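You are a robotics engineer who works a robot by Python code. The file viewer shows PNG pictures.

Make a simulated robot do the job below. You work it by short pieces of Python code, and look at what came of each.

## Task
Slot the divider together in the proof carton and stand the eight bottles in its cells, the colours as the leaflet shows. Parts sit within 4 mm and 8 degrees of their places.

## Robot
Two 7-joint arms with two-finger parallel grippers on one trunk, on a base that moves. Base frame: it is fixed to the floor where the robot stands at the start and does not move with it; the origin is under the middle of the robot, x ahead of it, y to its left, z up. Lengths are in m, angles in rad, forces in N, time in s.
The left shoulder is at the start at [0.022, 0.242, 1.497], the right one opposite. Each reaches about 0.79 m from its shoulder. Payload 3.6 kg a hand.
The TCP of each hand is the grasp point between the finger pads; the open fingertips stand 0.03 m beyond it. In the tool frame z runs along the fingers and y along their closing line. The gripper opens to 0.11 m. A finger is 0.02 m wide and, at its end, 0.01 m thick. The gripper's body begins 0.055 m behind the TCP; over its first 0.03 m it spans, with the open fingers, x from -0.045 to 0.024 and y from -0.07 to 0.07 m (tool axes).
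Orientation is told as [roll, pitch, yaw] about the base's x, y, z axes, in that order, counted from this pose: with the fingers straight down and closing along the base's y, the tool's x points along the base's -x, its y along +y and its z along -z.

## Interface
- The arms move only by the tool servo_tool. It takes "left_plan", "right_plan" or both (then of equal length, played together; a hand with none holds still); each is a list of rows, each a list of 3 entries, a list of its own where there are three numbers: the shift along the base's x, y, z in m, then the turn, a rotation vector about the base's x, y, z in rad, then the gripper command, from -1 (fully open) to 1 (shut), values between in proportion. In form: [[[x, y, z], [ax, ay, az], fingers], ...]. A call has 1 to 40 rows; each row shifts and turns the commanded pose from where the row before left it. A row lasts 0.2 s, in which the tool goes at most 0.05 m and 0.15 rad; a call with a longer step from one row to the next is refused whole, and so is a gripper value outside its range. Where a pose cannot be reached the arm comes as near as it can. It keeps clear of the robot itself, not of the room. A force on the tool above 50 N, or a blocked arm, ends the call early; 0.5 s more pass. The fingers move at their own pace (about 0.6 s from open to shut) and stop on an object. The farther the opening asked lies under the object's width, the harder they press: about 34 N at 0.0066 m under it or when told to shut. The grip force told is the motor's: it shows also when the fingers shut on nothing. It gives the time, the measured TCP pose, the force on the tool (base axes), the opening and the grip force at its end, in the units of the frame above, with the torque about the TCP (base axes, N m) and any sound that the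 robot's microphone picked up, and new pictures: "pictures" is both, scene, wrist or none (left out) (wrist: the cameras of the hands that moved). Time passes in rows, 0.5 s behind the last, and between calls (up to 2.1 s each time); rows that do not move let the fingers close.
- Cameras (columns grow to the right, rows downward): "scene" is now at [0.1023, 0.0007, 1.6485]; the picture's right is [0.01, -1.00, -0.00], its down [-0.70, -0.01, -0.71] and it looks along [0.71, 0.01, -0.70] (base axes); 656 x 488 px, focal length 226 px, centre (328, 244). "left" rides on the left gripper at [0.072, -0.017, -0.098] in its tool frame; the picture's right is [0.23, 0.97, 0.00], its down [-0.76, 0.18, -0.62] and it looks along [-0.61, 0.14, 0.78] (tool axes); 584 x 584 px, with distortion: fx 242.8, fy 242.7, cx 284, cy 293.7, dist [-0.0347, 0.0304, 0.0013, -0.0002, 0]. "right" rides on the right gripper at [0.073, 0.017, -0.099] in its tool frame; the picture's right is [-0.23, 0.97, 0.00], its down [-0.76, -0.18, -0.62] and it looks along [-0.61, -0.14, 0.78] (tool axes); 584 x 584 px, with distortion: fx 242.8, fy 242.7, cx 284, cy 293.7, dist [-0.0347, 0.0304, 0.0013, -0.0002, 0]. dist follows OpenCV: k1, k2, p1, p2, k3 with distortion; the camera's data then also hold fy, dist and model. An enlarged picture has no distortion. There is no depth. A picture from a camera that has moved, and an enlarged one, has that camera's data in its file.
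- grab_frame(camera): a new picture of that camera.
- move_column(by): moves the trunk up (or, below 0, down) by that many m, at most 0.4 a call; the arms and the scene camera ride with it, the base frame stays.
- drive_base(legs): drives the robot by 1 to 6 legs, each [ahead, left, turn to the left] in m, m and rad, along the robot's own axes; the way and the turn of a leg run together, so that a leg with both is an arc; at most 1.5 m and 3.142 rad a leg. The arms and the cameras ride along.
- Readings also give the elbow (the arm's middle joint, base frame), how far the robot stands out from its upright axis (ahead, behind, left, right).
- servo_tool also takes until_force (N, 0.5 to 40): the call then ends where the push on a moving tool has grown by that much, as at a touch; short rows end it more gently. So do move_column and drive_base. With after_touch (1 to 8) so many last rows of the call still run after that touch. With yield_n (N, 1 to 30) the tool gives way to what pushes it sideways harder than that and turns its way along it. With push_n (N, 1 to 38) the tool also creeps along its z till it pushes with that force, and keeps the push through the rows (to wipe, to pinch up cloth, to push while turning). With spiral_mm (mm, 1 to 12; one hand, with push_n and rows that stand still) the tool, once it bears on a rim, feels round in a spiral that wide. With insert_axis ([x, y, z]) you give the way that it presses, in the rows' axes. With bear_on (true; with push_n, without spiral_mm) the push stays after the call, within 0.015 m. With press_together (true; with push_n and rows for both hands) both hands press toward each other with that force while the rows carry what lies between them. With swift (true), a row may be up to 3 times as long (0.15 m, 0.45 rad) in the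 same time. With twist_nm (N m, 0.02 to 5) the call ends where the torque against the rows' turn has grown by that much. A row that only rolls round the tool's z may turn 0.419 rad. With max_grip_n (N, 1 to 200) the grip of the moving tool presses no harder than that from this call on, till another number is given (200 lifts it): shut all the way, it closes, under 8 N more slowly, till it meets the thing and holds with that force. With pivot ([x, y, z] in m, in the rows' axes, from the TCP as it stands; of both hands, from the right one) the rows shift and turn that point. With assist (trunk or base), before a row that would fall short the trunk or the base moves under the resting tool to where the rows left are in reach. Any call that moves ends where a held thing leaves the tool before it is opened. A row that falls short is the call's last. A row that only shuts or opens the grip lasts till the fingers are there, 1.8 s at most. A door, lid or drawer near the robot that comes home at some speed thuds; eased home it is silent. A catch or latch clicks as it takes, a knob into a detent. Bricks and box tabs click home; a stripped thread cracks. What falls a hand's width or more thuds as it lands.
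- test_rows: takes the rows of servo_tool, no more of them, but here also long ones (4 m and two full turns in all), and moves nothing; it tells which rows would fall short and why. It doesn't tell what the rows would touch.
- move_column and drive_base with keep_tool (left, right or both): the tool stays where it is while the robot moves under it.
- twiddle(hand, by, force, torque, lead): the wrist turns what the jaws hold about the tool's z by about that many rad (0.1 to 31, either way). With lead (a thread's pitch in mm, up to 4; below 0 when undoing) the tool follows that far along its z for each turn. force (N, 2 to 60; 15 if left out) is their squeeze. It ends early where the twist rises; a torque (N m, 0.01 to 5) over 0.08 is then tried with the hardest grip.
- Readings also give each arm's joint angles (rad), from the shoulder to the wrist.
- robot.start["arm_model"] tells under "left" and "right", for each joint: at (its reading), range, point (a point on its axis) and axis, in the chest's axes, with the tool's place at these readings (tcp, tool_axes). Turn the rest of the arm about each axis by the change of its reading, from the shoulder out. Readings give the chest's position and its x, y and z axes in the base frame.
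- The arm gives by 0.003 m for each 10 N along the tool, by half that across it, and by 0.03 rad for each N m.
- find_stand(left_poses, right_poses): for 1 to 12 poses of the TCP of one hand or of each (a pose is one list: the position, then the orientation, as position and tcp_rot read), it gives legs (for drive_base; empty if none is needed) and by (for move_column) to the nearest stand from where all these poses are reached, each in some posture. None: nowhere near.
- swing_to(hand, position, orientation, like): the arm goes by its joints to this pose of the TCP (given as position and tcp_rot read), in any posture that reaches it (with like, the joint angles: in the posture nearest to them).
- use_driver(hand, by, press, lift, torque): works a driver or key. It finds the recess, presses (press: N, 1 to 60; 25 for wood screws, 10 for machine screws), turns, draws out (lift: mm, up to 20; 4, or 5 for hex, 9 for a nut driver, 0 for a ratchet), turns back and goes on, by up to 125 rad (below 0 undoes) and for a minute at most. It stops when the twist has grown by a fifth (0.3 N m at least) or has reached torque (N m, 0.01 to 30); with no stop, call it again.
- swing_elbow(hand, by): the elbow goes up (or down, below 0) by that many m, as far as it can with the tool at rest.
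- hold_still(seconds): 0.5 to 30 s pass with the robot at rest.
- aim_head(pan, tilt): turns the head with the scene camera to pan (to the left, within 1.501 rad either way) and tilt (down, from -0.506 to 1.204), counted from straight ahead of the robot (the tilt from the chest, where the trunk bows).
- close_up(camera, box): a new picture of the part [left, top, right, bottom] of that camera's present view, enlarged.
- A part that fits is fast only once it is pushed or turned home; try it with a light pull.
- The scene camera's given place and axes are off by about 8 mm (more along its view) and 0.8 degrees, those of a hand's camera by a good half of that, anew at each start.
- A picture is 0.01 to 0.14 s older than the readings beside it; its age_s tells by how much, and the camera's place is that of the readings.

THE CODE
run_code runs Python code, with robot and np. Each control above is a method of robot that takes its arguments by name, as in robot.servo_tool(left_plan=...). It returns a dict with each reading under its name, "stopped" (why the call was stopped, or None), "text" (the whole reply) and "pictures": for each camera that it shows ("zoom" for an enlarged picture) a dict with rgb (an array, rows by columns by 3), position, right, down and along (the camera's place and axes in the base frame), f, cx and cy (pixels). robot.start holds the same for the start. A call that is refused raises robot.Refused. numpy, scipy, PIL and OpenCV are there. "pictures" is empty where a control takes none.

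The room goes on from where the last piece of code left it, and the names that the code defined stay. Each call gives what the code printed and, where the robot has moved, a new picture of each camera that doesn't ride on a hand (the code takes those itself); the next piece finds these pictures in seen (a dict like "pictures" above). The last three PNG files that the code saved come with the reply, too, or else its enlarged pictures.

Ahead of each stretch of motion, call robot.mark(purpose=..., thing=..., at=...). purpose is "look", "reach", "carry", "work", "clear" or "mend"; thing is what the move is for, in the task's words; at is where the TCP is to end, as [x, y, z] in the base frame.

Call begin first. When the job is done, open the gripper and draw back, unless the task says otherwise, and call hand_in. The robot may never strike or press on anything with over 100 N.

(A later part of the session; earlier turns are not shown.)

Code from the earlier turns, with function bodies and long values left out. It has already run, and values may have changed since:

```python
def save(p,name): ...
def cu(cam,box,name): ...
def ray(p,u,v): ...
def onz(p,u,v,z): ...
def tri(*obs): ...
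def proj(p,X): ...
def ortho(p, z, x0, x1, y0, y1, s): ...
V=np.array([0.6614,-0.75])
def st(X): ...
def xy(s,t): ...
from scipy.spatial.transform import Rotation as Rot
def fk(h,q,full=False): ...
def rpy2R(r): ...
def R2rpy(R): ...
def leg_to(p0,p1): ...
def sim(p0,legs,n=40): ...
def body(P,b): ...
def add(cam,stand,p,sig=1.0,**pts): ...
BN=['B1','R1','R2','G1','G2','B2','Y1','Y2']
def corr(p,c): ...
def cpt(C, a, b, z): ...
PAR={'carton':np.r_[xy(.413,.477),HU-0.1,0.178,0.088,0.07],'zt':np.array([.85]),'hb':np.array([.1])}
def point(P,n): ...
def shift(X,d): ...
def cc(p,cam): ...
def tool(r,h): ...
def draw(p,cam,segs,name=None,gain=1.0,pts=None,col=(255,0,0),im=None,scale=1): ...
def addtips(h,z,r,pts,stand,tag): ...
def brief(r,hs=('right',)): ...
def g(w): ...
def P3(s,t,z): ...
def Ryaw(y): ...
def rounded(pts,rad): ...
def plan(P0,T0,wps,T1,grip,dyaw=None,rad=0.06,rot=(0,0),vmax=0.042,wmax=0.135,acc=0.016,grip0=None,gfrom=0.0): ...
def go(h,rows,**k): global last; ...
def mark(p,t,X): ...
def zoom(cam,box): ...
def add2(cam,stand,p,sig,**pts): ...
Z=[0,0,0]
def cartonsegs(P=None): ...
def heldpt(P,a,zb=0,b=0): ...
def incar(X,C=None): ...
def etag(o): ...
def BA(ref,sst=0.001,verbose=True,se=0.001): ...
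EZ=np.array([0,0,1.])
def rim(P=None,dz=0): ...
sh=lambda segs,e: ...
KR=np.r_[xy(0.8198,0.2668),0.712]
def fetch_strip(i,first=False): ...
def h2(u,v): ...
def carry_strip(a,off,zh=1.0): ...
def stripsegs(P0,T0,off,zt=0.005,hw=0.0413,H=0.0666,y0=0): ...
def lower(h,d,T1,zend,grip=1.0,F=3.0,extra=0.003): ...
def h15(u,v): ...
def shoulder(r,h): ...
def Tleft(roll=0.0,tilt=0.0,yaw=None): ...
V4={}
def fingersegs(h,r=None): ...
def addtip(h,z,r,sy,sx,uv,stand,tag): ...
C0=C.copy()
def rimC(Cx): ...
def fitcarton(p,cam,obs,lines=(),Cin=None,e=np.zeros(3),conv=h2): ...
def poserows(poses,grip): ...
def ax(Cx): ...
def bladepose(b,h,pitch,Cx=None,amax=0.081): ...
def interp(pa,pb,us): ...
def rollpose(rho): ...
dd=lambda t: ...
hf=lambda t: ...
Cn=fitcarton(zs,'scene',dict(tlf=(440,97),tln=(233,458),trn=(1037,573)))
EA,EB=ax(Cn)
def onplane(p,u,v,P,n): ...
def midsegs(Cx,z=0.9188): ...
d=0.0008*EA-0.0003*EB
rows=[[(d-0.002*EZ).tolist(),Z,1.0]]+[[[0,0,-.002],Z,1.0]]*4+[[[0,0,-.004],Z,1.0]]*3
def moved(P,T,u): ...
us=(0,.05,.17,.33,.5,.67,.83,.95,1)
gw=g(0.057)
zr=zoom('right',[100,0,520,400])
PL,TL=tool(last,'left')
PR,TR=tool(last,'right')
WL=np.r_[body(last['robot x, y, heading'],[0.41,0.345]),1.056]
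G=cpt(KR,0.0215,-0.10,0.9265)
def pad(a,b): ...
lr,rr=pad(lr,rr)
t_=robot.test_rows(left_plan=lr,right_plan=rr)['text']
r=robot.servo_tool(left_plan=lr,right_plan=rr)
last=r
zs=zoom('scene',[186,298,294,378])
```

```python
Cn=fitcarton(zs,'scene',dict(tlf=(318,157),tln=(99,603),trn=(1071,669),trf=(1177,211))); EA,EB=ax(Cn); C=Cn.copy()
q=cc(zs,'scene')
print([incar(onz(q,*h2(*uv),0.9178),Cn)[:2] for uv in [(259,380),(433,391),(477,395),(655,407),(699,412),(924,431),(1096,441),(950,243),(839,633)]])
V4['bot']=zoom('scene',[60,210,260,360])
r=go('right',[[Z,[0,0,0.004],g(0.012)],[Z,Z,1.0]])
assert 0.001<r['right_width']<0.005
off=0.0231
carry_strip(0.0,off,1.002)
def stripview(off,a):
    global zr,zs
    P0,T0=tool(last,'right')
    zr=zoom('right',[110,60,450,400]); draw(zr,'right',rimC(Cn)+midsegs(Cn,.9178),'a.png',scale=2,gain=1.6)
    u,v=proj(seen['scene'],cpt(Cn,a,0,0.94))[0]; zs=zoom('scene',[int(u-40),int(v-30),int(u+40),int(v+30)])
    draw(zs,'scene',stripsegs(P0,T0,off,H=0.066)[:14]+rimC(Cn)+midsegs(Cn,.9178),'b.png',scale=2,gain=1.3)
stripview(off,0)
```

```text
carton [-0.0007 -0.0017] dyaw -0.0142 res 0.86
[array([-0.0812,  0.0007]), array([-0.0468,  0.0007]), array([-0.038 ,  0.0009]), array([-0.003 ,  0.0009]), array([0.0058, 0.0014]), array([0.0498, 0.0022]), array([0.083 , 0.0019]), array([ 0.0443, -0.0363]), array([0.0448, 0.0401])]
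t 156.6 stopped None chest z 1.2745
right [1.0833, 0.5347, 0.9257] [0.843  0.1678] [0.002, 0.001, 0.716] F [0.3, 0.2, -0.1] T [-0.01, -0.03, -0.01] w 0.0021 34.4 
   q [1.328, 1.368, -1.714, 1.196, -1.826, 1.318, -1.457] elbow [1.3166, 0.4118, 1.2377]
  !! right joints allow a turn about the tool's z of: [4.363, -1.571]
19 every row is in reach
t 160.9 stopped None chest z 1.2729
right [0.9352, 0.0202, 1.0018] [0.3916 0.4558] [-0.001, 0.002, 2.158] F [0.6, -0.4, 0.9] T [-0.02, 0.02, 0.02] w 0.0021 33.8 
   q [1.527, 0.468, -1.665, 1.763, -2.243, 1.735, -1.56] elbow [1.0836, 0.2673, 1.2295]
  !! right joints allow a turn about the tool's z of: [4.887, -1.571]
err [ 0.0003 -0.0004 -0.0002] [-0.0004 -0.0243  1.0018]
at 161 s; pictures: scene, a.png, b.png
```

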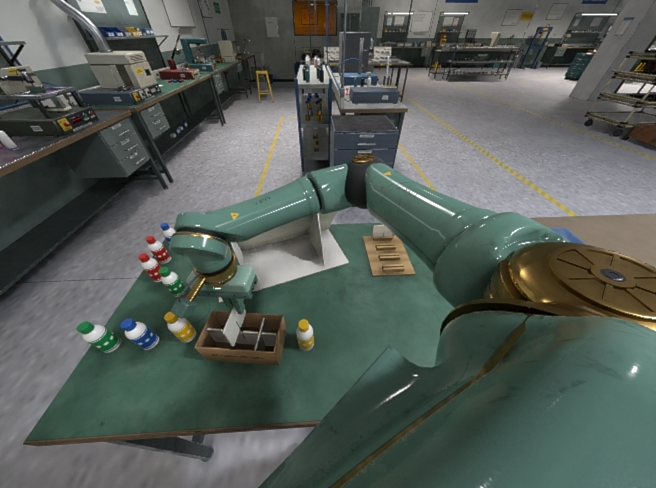

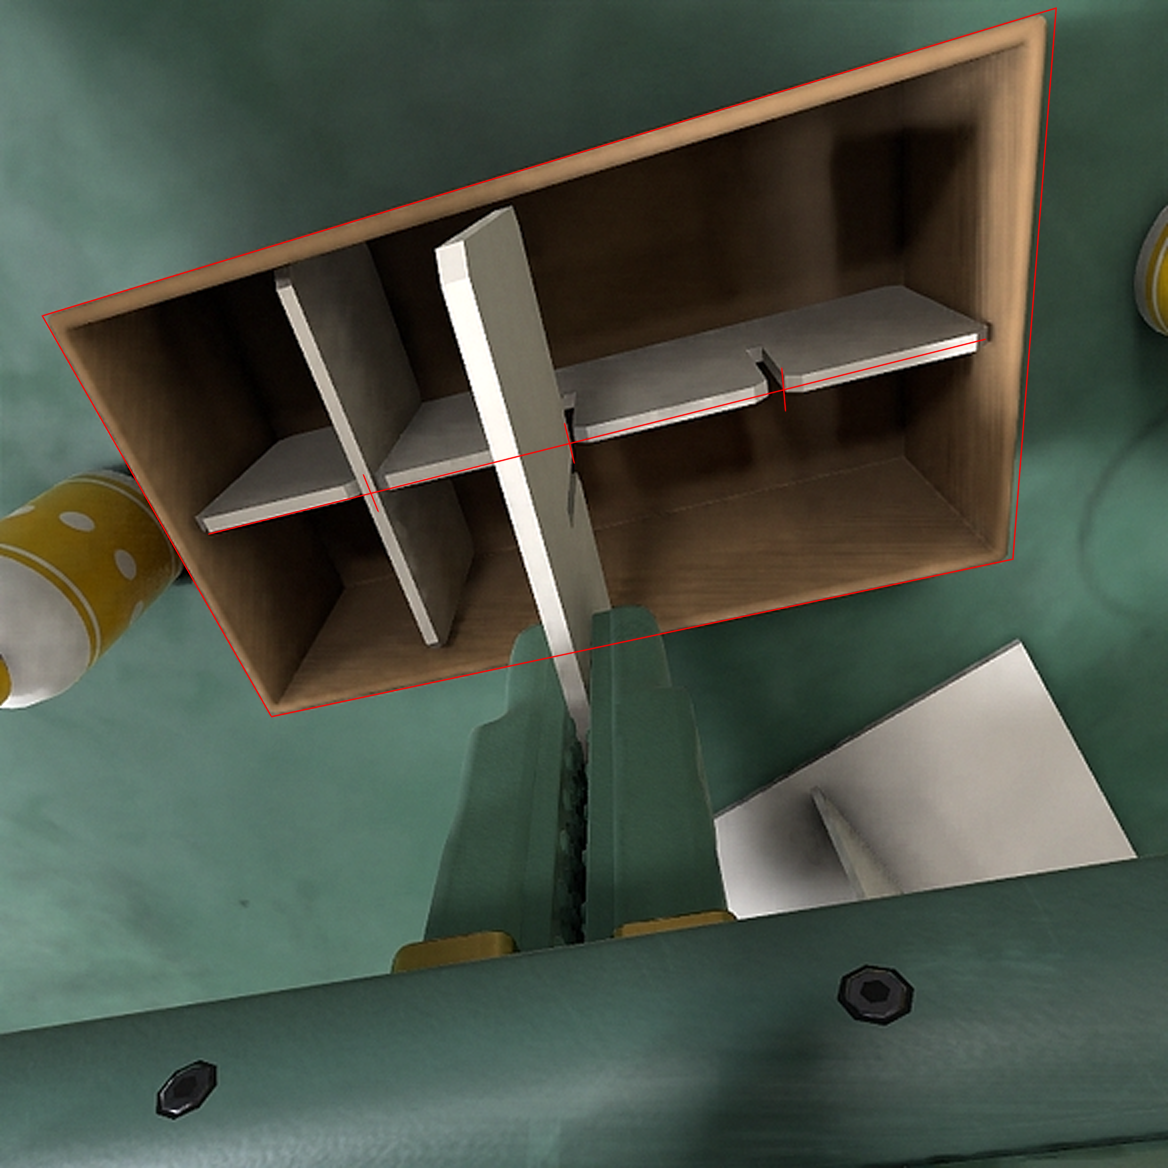

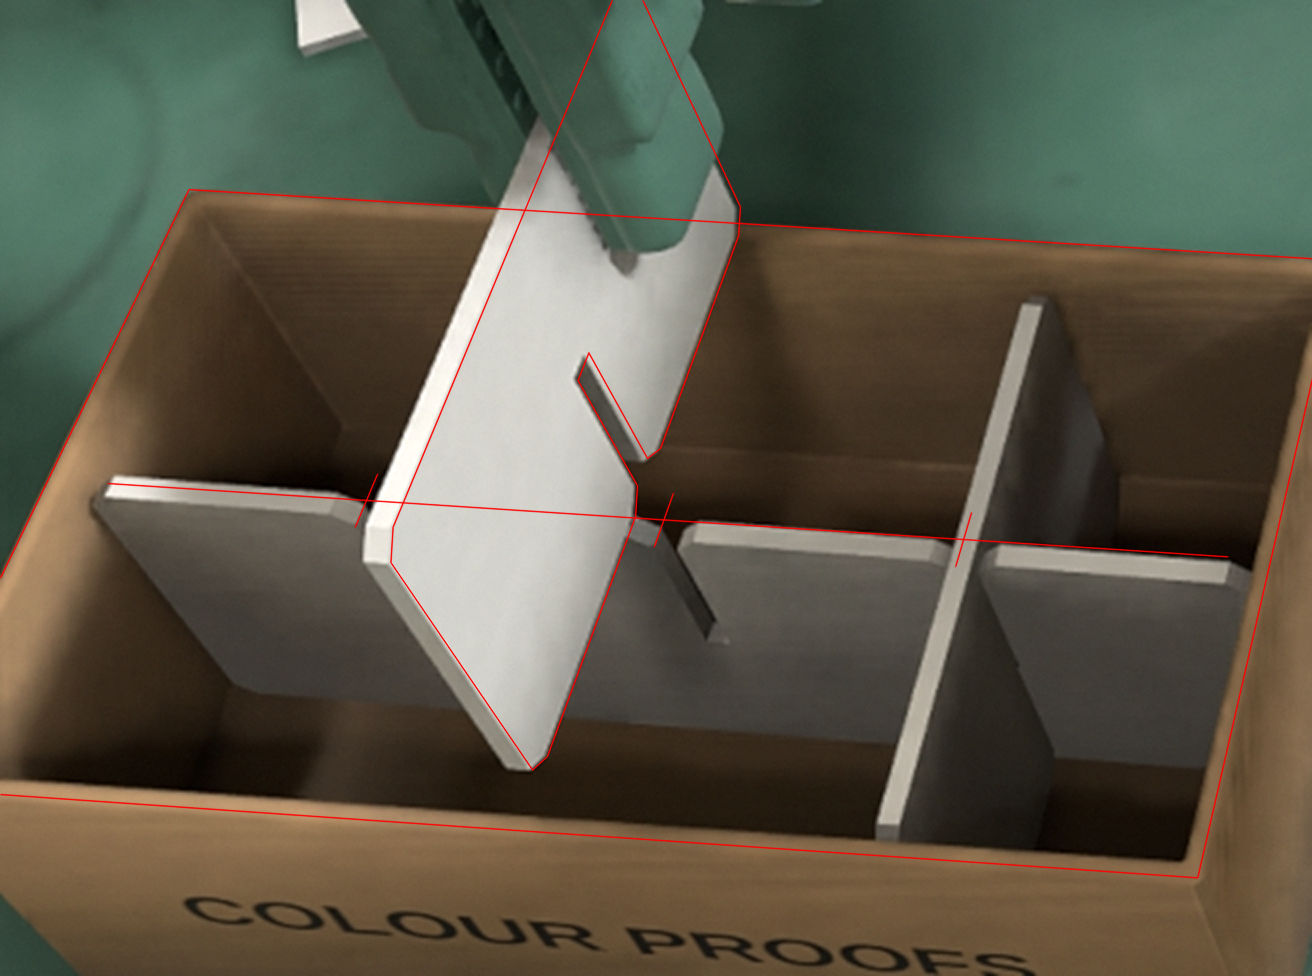

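```python
def slot_down(da,db):
    P0,T0=tool(last,'right'); d=da*EA+db*EB; rv=Rot.from_matrix(Ryaw(Cn[2]+np.pi/2)@T0.T).as_rotvec()*0.5
    zs_=[P0[2],0.998,0.994,0.990,0.986,0.982,0.971,0.960,0.957,0.954,0.951,0.948,0.937,0.926]+list(np.arange(0.925,0.9175,-0.001))
    rows=[[[0,0,float(b_-a_)],Z,1.0] for a_,b_ in zip(zs_,zs_[1:])]
    rows[0]=[(d+rows[0][0]).tolist(),rv.tolist(),1.0]
    r=go('right',rows,until_force=5.0); print(incar(r['right_position'],Cn))
    zr=zoom('right',[60,0,500,400]); draw(zr,'right',[],'a.png',scale=1.5,gain=1.6)
    zs=zoom('scene',[180,290,300,380]); draw(zs,'scene',rimC(Cn),'b.png',scale=1.5,gain=1.5)
slot_down(0.0006,0.0002)
```

```text
t 166.7 stopped stopped in row 21 (right hand): the force on the tool changed by as much as was asked; the commanded pose now lies on the row's line, as far along as the tool got chest z 1.2729
right [0.9358, 0.0207, 0.9217] [0.3924 0.4558] [-0.001, 0.002, 2.158] F [0.7, 0.2, 1.8] T [0.05, -0.01, 0.02] w 0.0021 34.1 
   q [1.381, 0.433, -1.724, 1.66, -2.316, 1.588, -1.531] elbow [1.0858, 0.2569, 1.1914]
  !! right joints allow a turn about the tool's z of: [4.887, -1.571]
  !! stopped in row 21 (right hand): the force on the tool changed by as much as was asked; the commanded pose now lies on the row's line, as far along as the tool got
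[ 0.0007 -0.0227  0.9217]
at 167 s; pictures: scene, a.png, b.png
```

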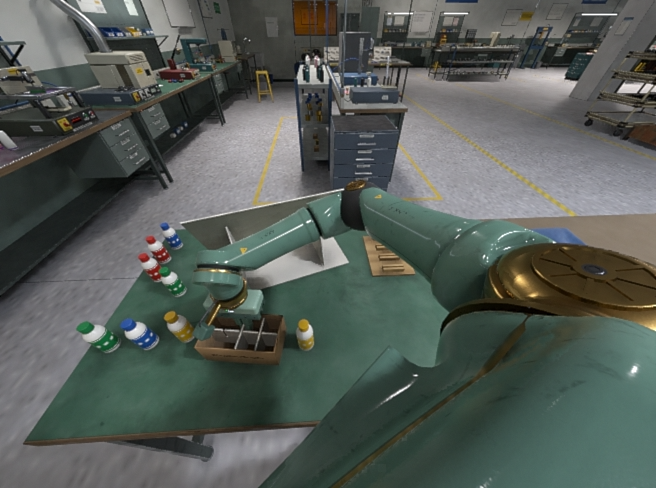

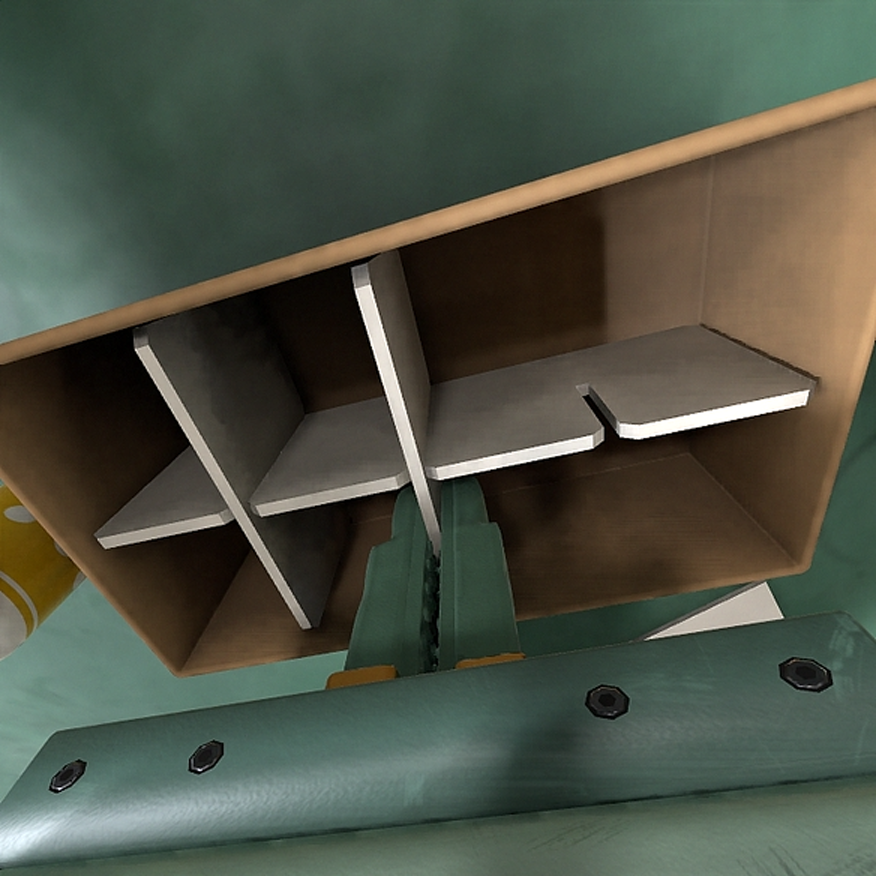

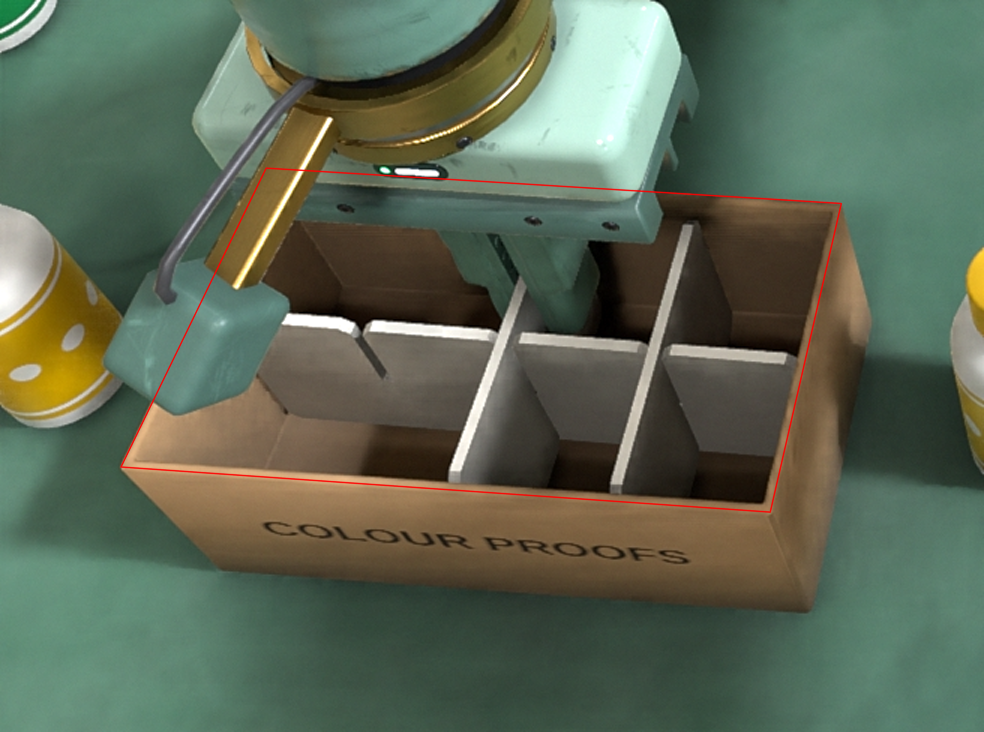

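```python
PR,TR=tool(last,'right'); G=cpt(KR,0.021,-0.15,0.9265)
rr=[[Z,Z,g(0.016)]]+plan(PR,TR,[PR+[0,0,0.085],P3(.55,.41,1.02),P3(.68,.345,1.02),P3(.80,.29,1.005),G+[0,0,0.072],G],Ryaw(KR[2]+0.003),g(0.028),dyaw=KR[2]-2.158,rad=[0.04,0.06,0.06,0.06,0.03],rot=(0.06,0.18),grip0=g(0.016),gfrom=0.06)
t_=robot.test_rows(right_plan=rr)['text']; print(t_); assert t_.startswith('every')
mark('reach','cross divider strip',G)
r=go('right',rr); print(np.array(r['right_position'])-G)
z=cu('right',[110,60,450,400],'a.png')
zs=zoom('scene',[186,298,294,378]); draw(zs,'scene',rimC(Cn),'b.png',scale=2,gain=1.4)
```

```text
every row is in reach
t 172.0 stopped None chest z 1.2724
right [1.0504, 0.572, 0.9264] [0.843  0.1181] [0.006, 0.002, 0.717] F [0.6, -0.5, -0.3] T [0.02, 0.03, -0.02] w 0.0282 0.1 
   q [1.286, 1.175, -1.62, 0.801, -1.801, 1.41, -1.7] elbow [1.2608, 0.398, 1.2196]
  !! right joints allow a turn about the tool's z of: [4.712, -1.222]
[ 0.0012 -0.0004 -0.0001]
at 172 s; pictures: scene, a.png, b.png
```

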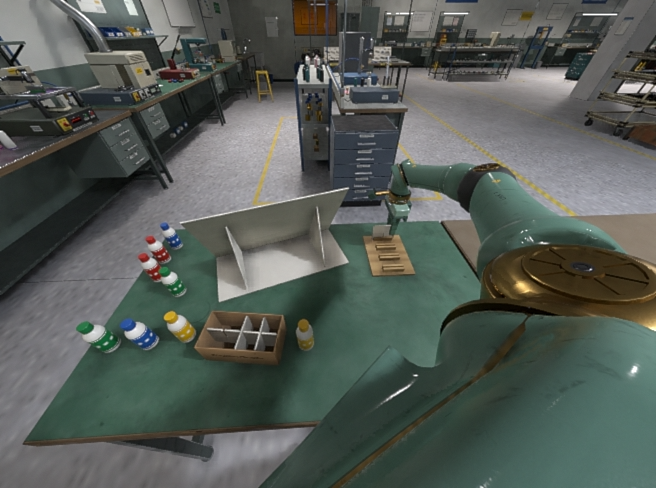

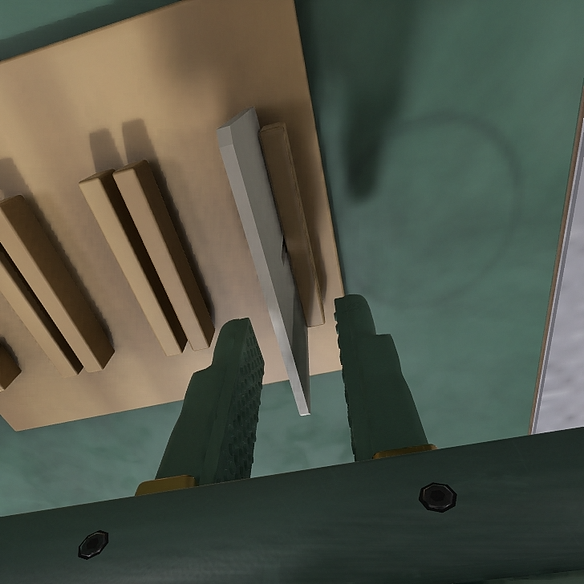

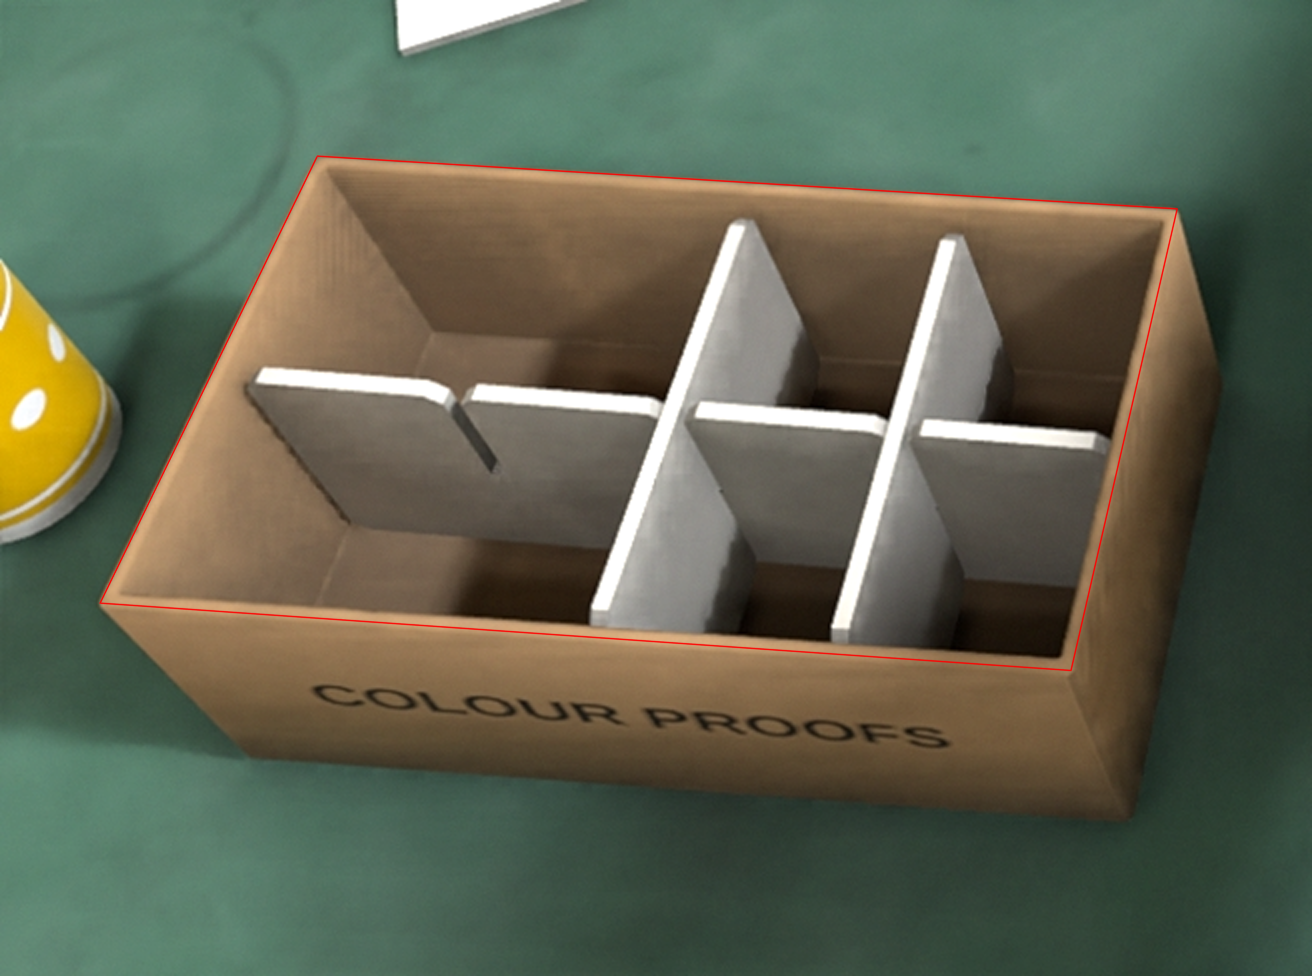

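```python
r=go('right',[[(np.r_[-V,0]*0.0006).tolist(),Z,g(0.012)],[Z,Z,1.0]])
assert 0.001<r['right_width']<0.005
off=0.0226
carry_strip(-0.043,off,1.002); print(incar(last['right_position'],Cn))
stripview(off,-0.043)
```

```text
t 173.1 stopped None chest z 1.2724
right [1.0501, 0.5721, 0.9264] [0.8428 0.1178] [0.002, -0.001, 0.716] F [1.2, -1.3, 0.7] T [-0.08, -0.13, 0.0] w 0.0024 34.5 
   q [1.288, 1.168, -1.62, 0.787, -1.799, 1.417, -1.709] elbow [1.2585, 0.3976, 1.217]
  !! right joints allow a turn about the tool's z of: [4.712, -1.222]
21 every row is in reach
t 177.9 stopped None chest z 1.273
right [0.8989, -0.0036, 1.0014] [0.3487 0.4496] [-0.004, -0.001, 2.163] F [-0.2, -0.2, 0.6] T [-0.02, -0.02, -0.02] w 0.0024 34.1 
   q [1.531, 0.339, -1.658, 1.564, -2.218, 1.737, -1.637] elbow [1.061, 0.2299, 1.2324]
  !! right joints allow a turn about the tool's z of: [4.887, -1.396]
err [-0.0006  0.0002 -0.0006] [-0.0438 -0.0254  1.0014]
[-0.0434 -0.0231  1.0014]
at 178 s; pictures: scene, a.png, b.png
```

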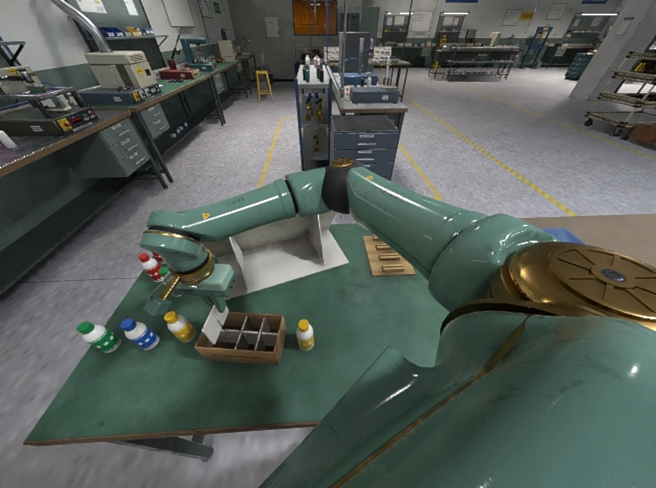

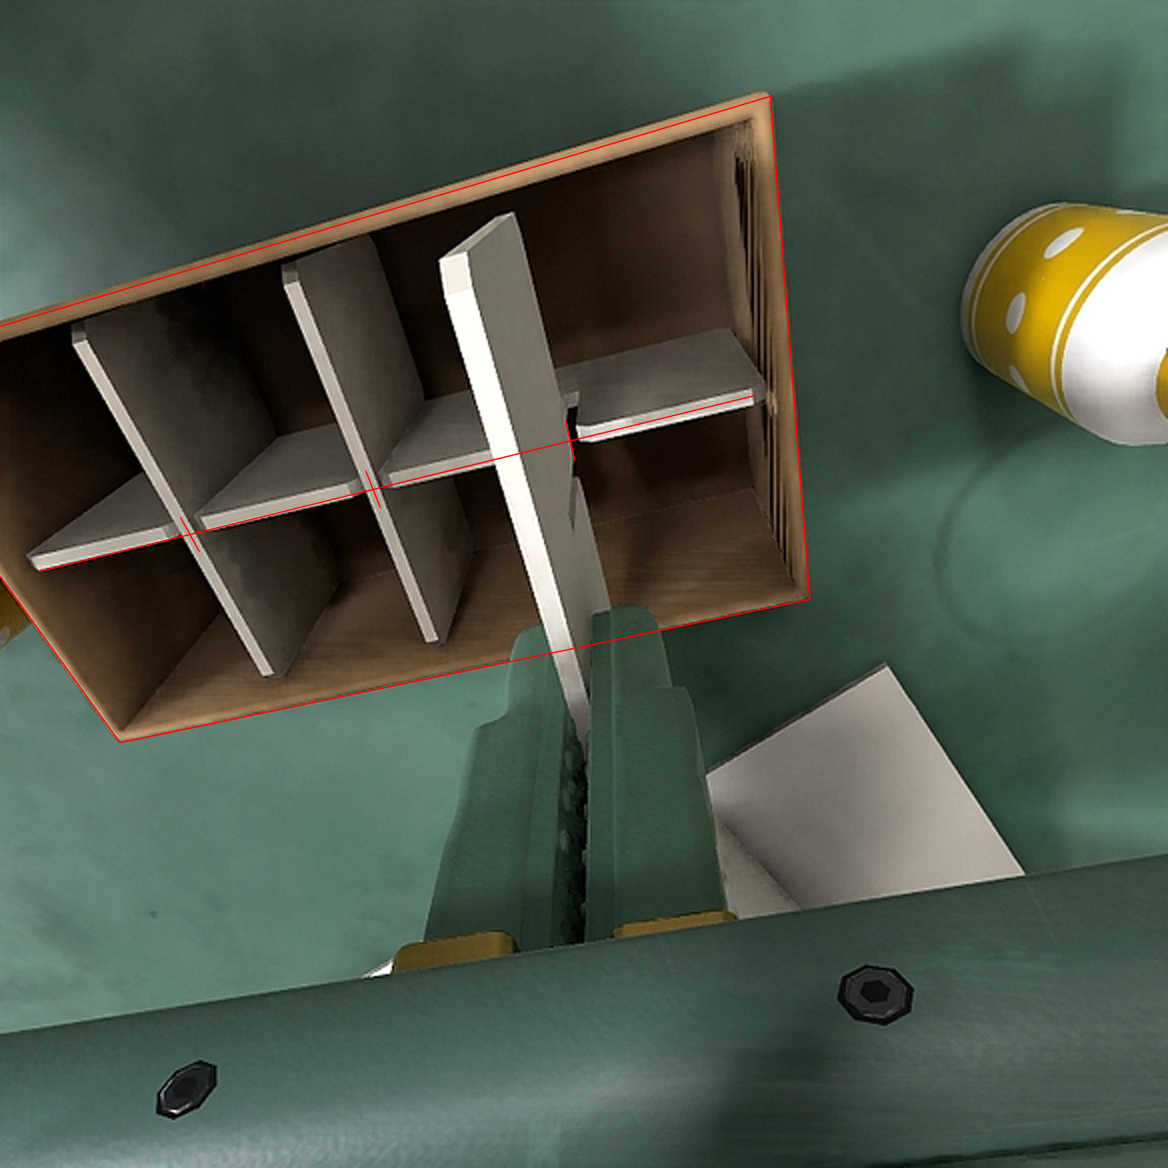

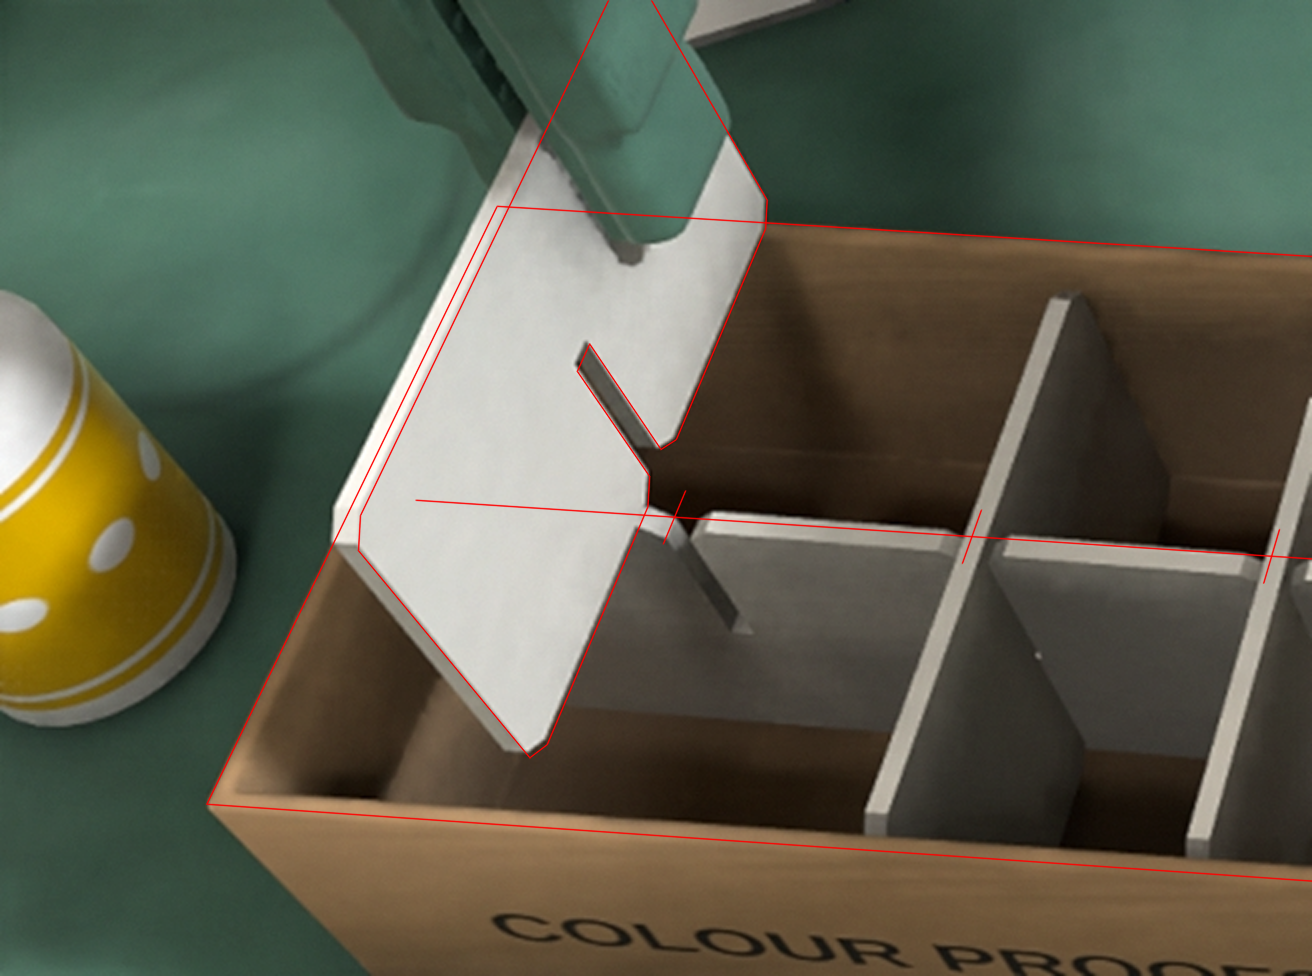

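```python
slot_down(0.0002,0.001)
zb=zoom('scene',[285,312,325,354]); draw(zb,'scene',[],'c.png',scale=1.5,gain=1.2,pts=[point(PAR,'Y2'),np.r_[PAR['Y2'],PAR['zt']]])
```

```text
t 183.6 stopped stopped in row 21 (right hand): the force on the tool changed by as much as was asked; the commanded pose now lies on the row's line, as far along as the tool got chest z 1.273
right [0.898, -0.0031, 0.922] [0.3483 0.4486] [-0.004, -0.001, 2.161] F [0.6, -0.8, 1.8] T [0.04, -0.05, 0.03] w 0.0024 33.8 
   q [1.388, 0.3, -1.71, 1.452, -2.274, 1.59, -1.613] elbow [1.0673, 0.2205, 1.1862]
  !! right joints allow a turn about the tool's z of: [4.887, -1.571]
  !! stopped in row 21 (right hand): the force on the tool changed by as much as was asked; the commanded pose now lies on the row's line, as far along as the tool got
[-0.0439 -0.024   0.922 ]
at 184 s; pictures: scene, a.png, b.png, c.png
```

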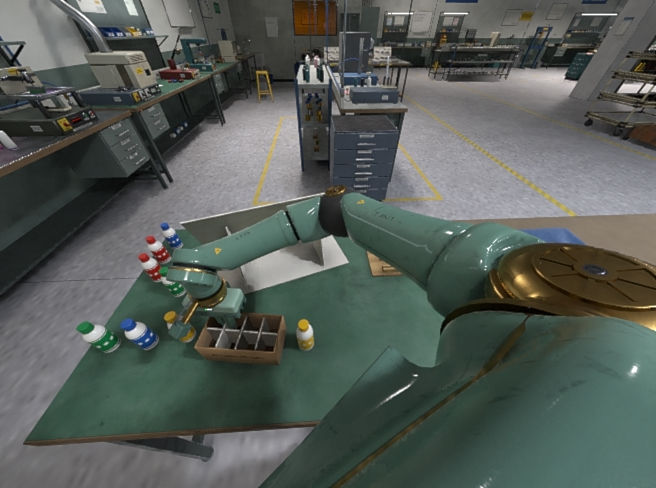

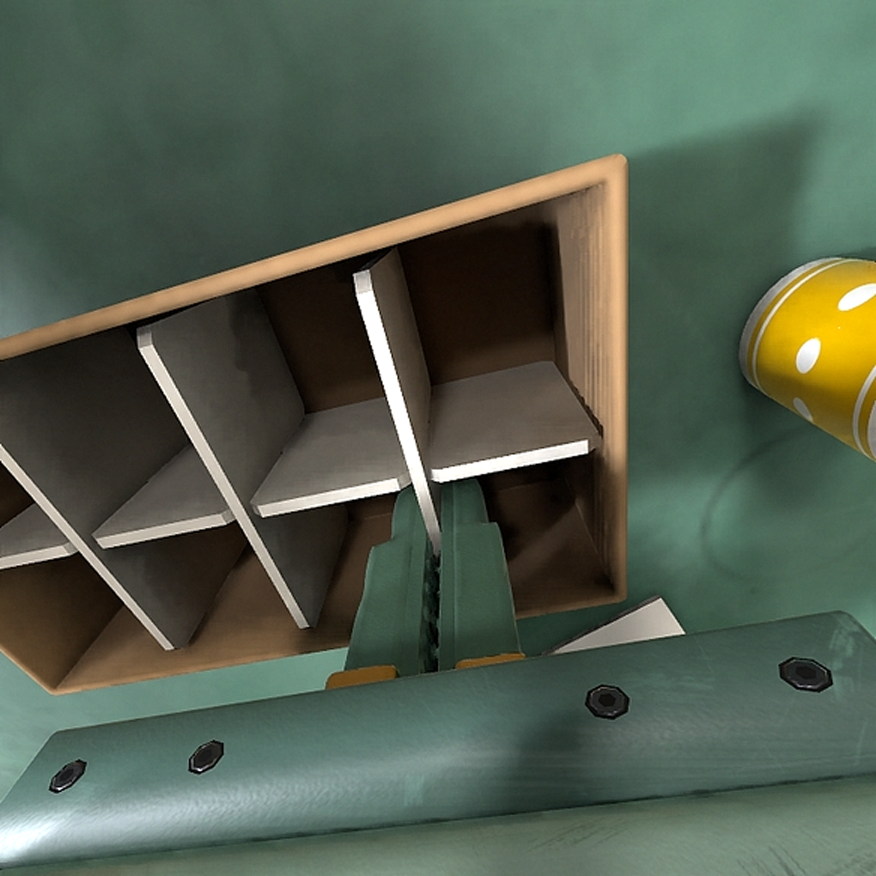

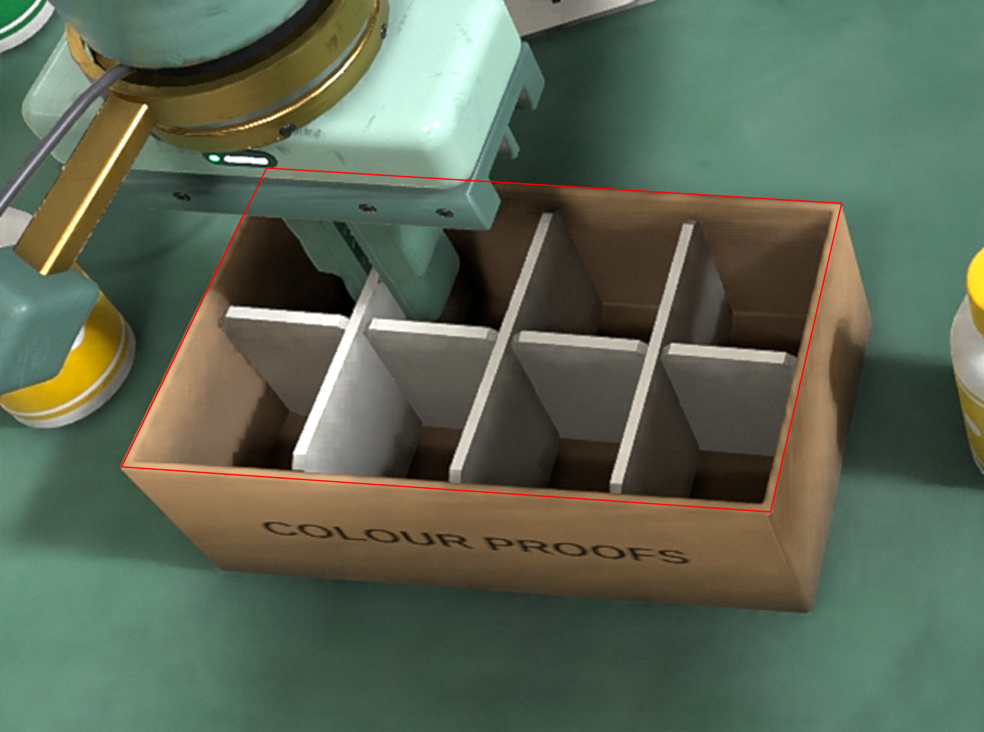

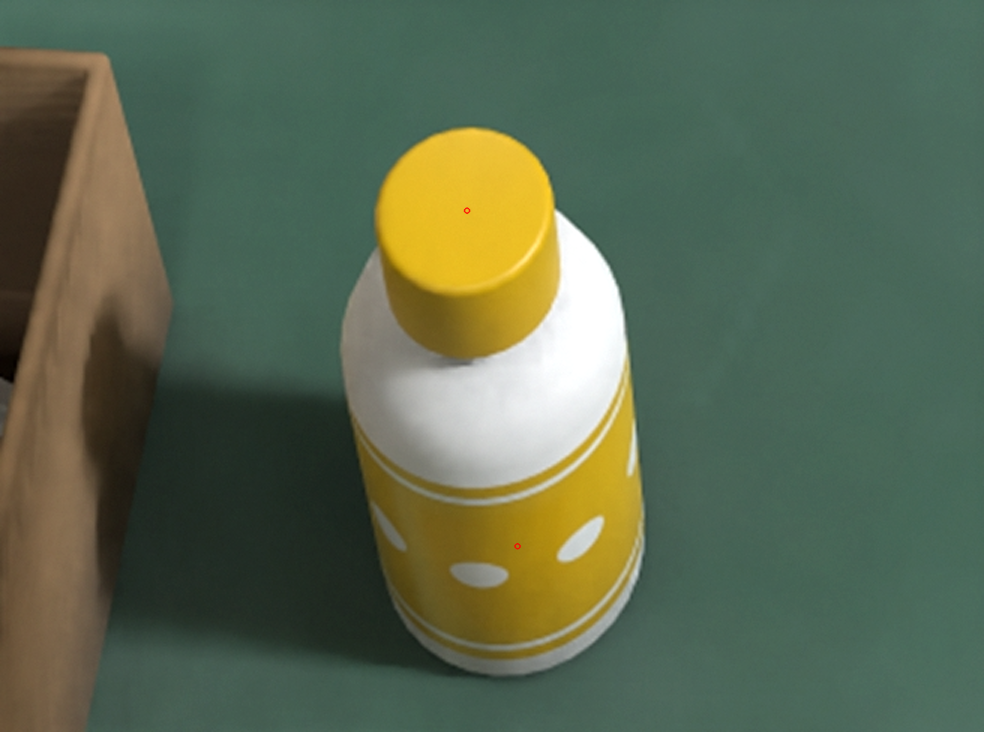

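```python
def circ(c,r,n=40,T=None):
    P=[np.array(c)+r*(np.eye(3) if T is None else T)@np.array([np.cos(a),np.sin(a),0]) for a in np.linspace(0,2*np.pi,n+1)]; return list(zip(P,P[1:]))
ZT=PAR['zt'][0]; ZB=ZT+PAR['hb'][0]; print(ZT,ZB,{n:st(PAR[n]) for n in BN})
def botsegs(p,z0=None):
    z0=ZT if z0 is None else z0; hb=PAR['hb'][0]
    return circ(np.r_[p[:2],z0+hb],.011)+circ(np.r_[p[:2],z0+hb-.018],.011)+circ(np.r_[p[:2],z0],.0185)+circ(np.r_[p[:2],z0+0.068],.0185)
draw(zb,'scene',botsegs(PAR['Y2']),'a.png',scale=1.5)
draw(V4['bot'],'scene',sum([circ(point(PAR,n),.011) for n in BN[:-1]],[]),'b.png',scale=2)
```

```text
0.8481025459952032 0.9496055851235188 {'B1': array([0.0602, 0.0997]), 'R1': array([0.0468, 0.1673]), 'R2': array([0.0652, 0.2453]), 'G1': array([0.1505, 0.3052]), 'G2': array([0.0463, 0.4594]), 'B2': array([0.1393, 0.4589]), 'Y1': array([0.2286, 0.4469]), 'Y2': array([0.5358, 0.4871])}
at 184 s; pictures: a.png, b.png
```

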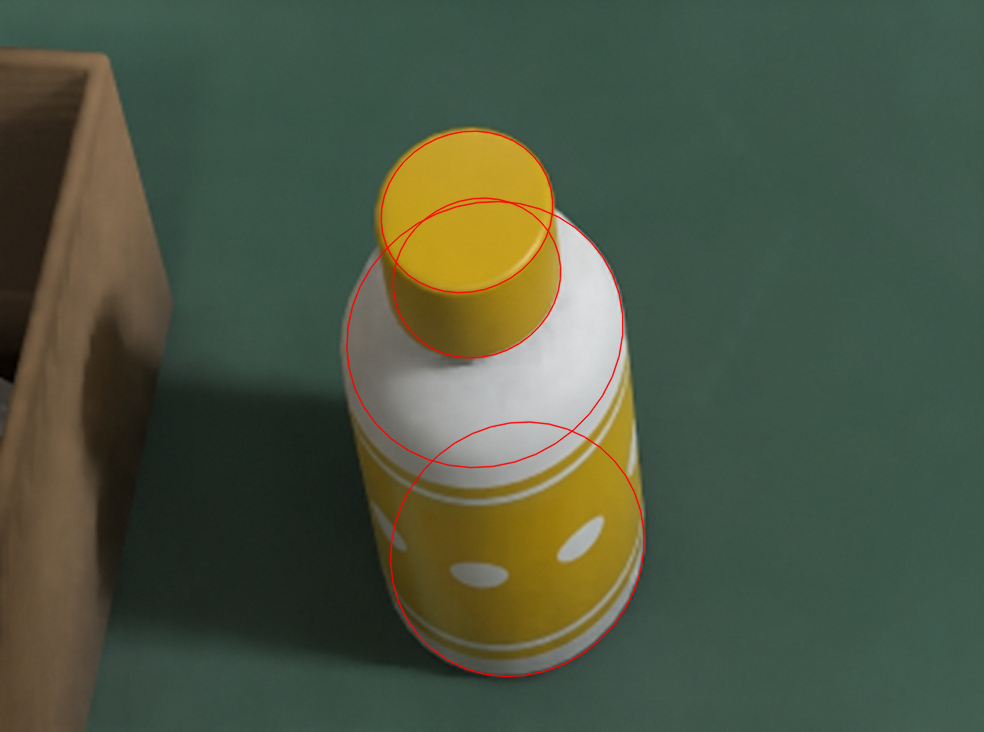

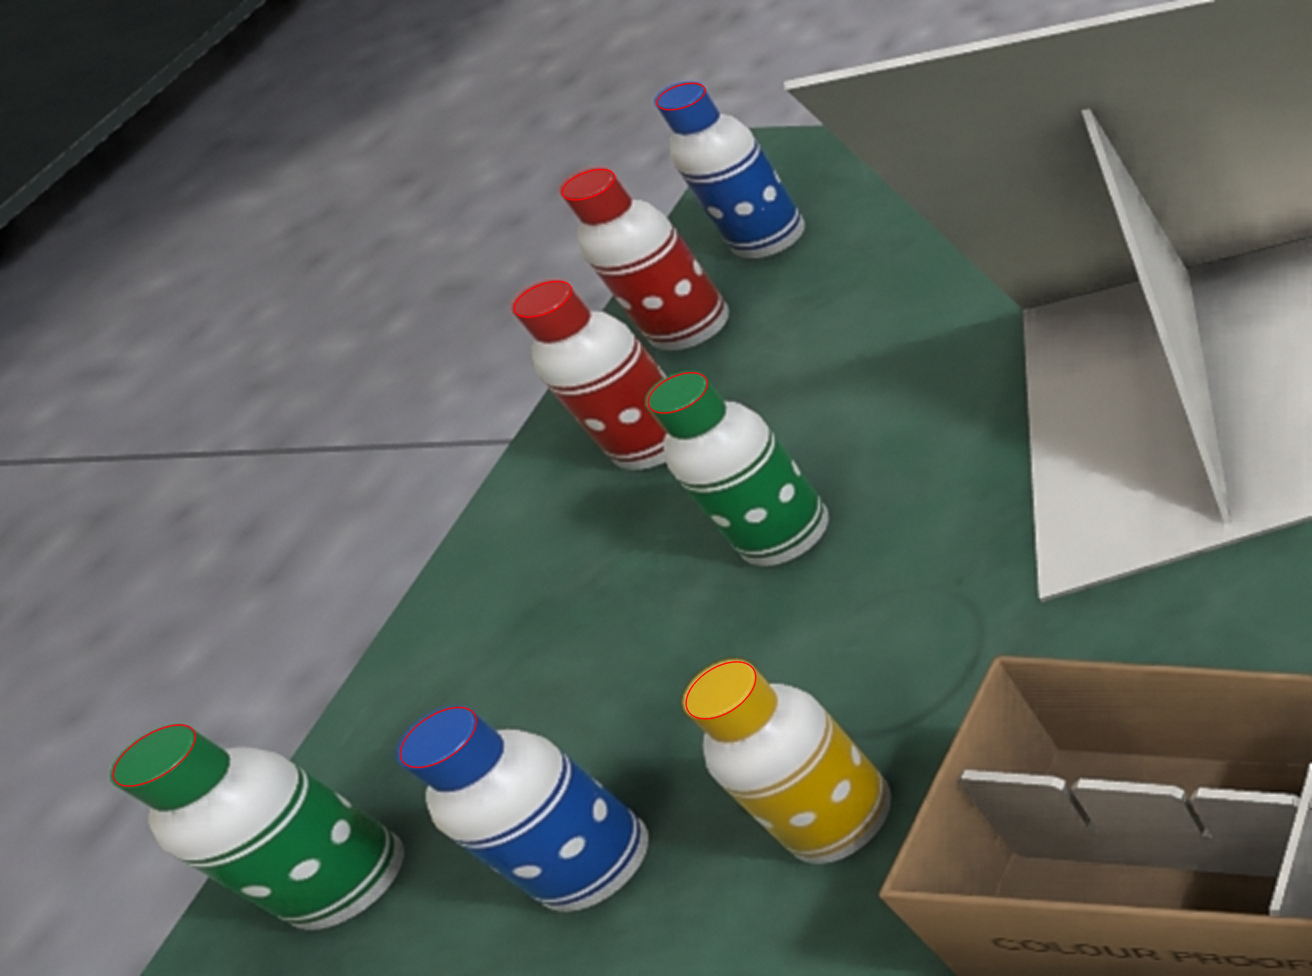

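```python
ZG=0.9645; CA=[-0.0657,-0.0216,0.0222,0.066]; CB={'f':-0.0217,'n':0.0222}
PR,TR=tool(last,'right'); G=np.r_[PAR['Y2'],ZG]; TB=Ryaw(Cn[2]+np.pi/2)
rr=[[Z,Z,g(0.016)]]+plan(PR,TR,[np.r_[PR[:2],1.0],G+[0,0,0.06],G],TB,g(0.042),rad=[0.04,0.03],grip0=g(0.016),gfrom=0.06,acc=0.013)
t_=robot.test_rows(right_plan=rr)['text']; print(t_); assert t_.startswith('every')
mark('reach','yellow bottle',G)
r=go('right',rr); print(np.array(r['right_position'])-G)
zr=zoom('right',[180,150,380,350]); draw(zr,'right',botsegs(PAR['Y2'])[:40],'a.png',scale=1.5,gain=1.3)
zs=zoom('scene',[186,298,330,388]); draw(zs,'scene',rimC(Cn)+sum([circ(cpt(Cn,a,b,.9178),.0188) for a in CA for b in CB.values()],[]),'b.png',scale=2,gain=1.4)
```

```text
every row is in reach
t 186.6 stopped None chest z 1.2732
right [1.0662, 0.0914, 0.9629] [0.537 0.489] [0.003, -0.002, 2.165] F [-0.1, 0.2, -0.1] T [0.02, 0.01, 0.02] w 0.0422 0.1 
   q [1.431, 0.855, -1.78, 2.281, -2.436, 1.66, -1.365] elbow [1.1718, 0.3562, 1.215]
  !! right joints allow a turn about the tool's z of: [4.712, -2.094]
[ 0.0021 -0.0006 -0.0016]
at 187 s; pictures: scene, a.png, b.png
```

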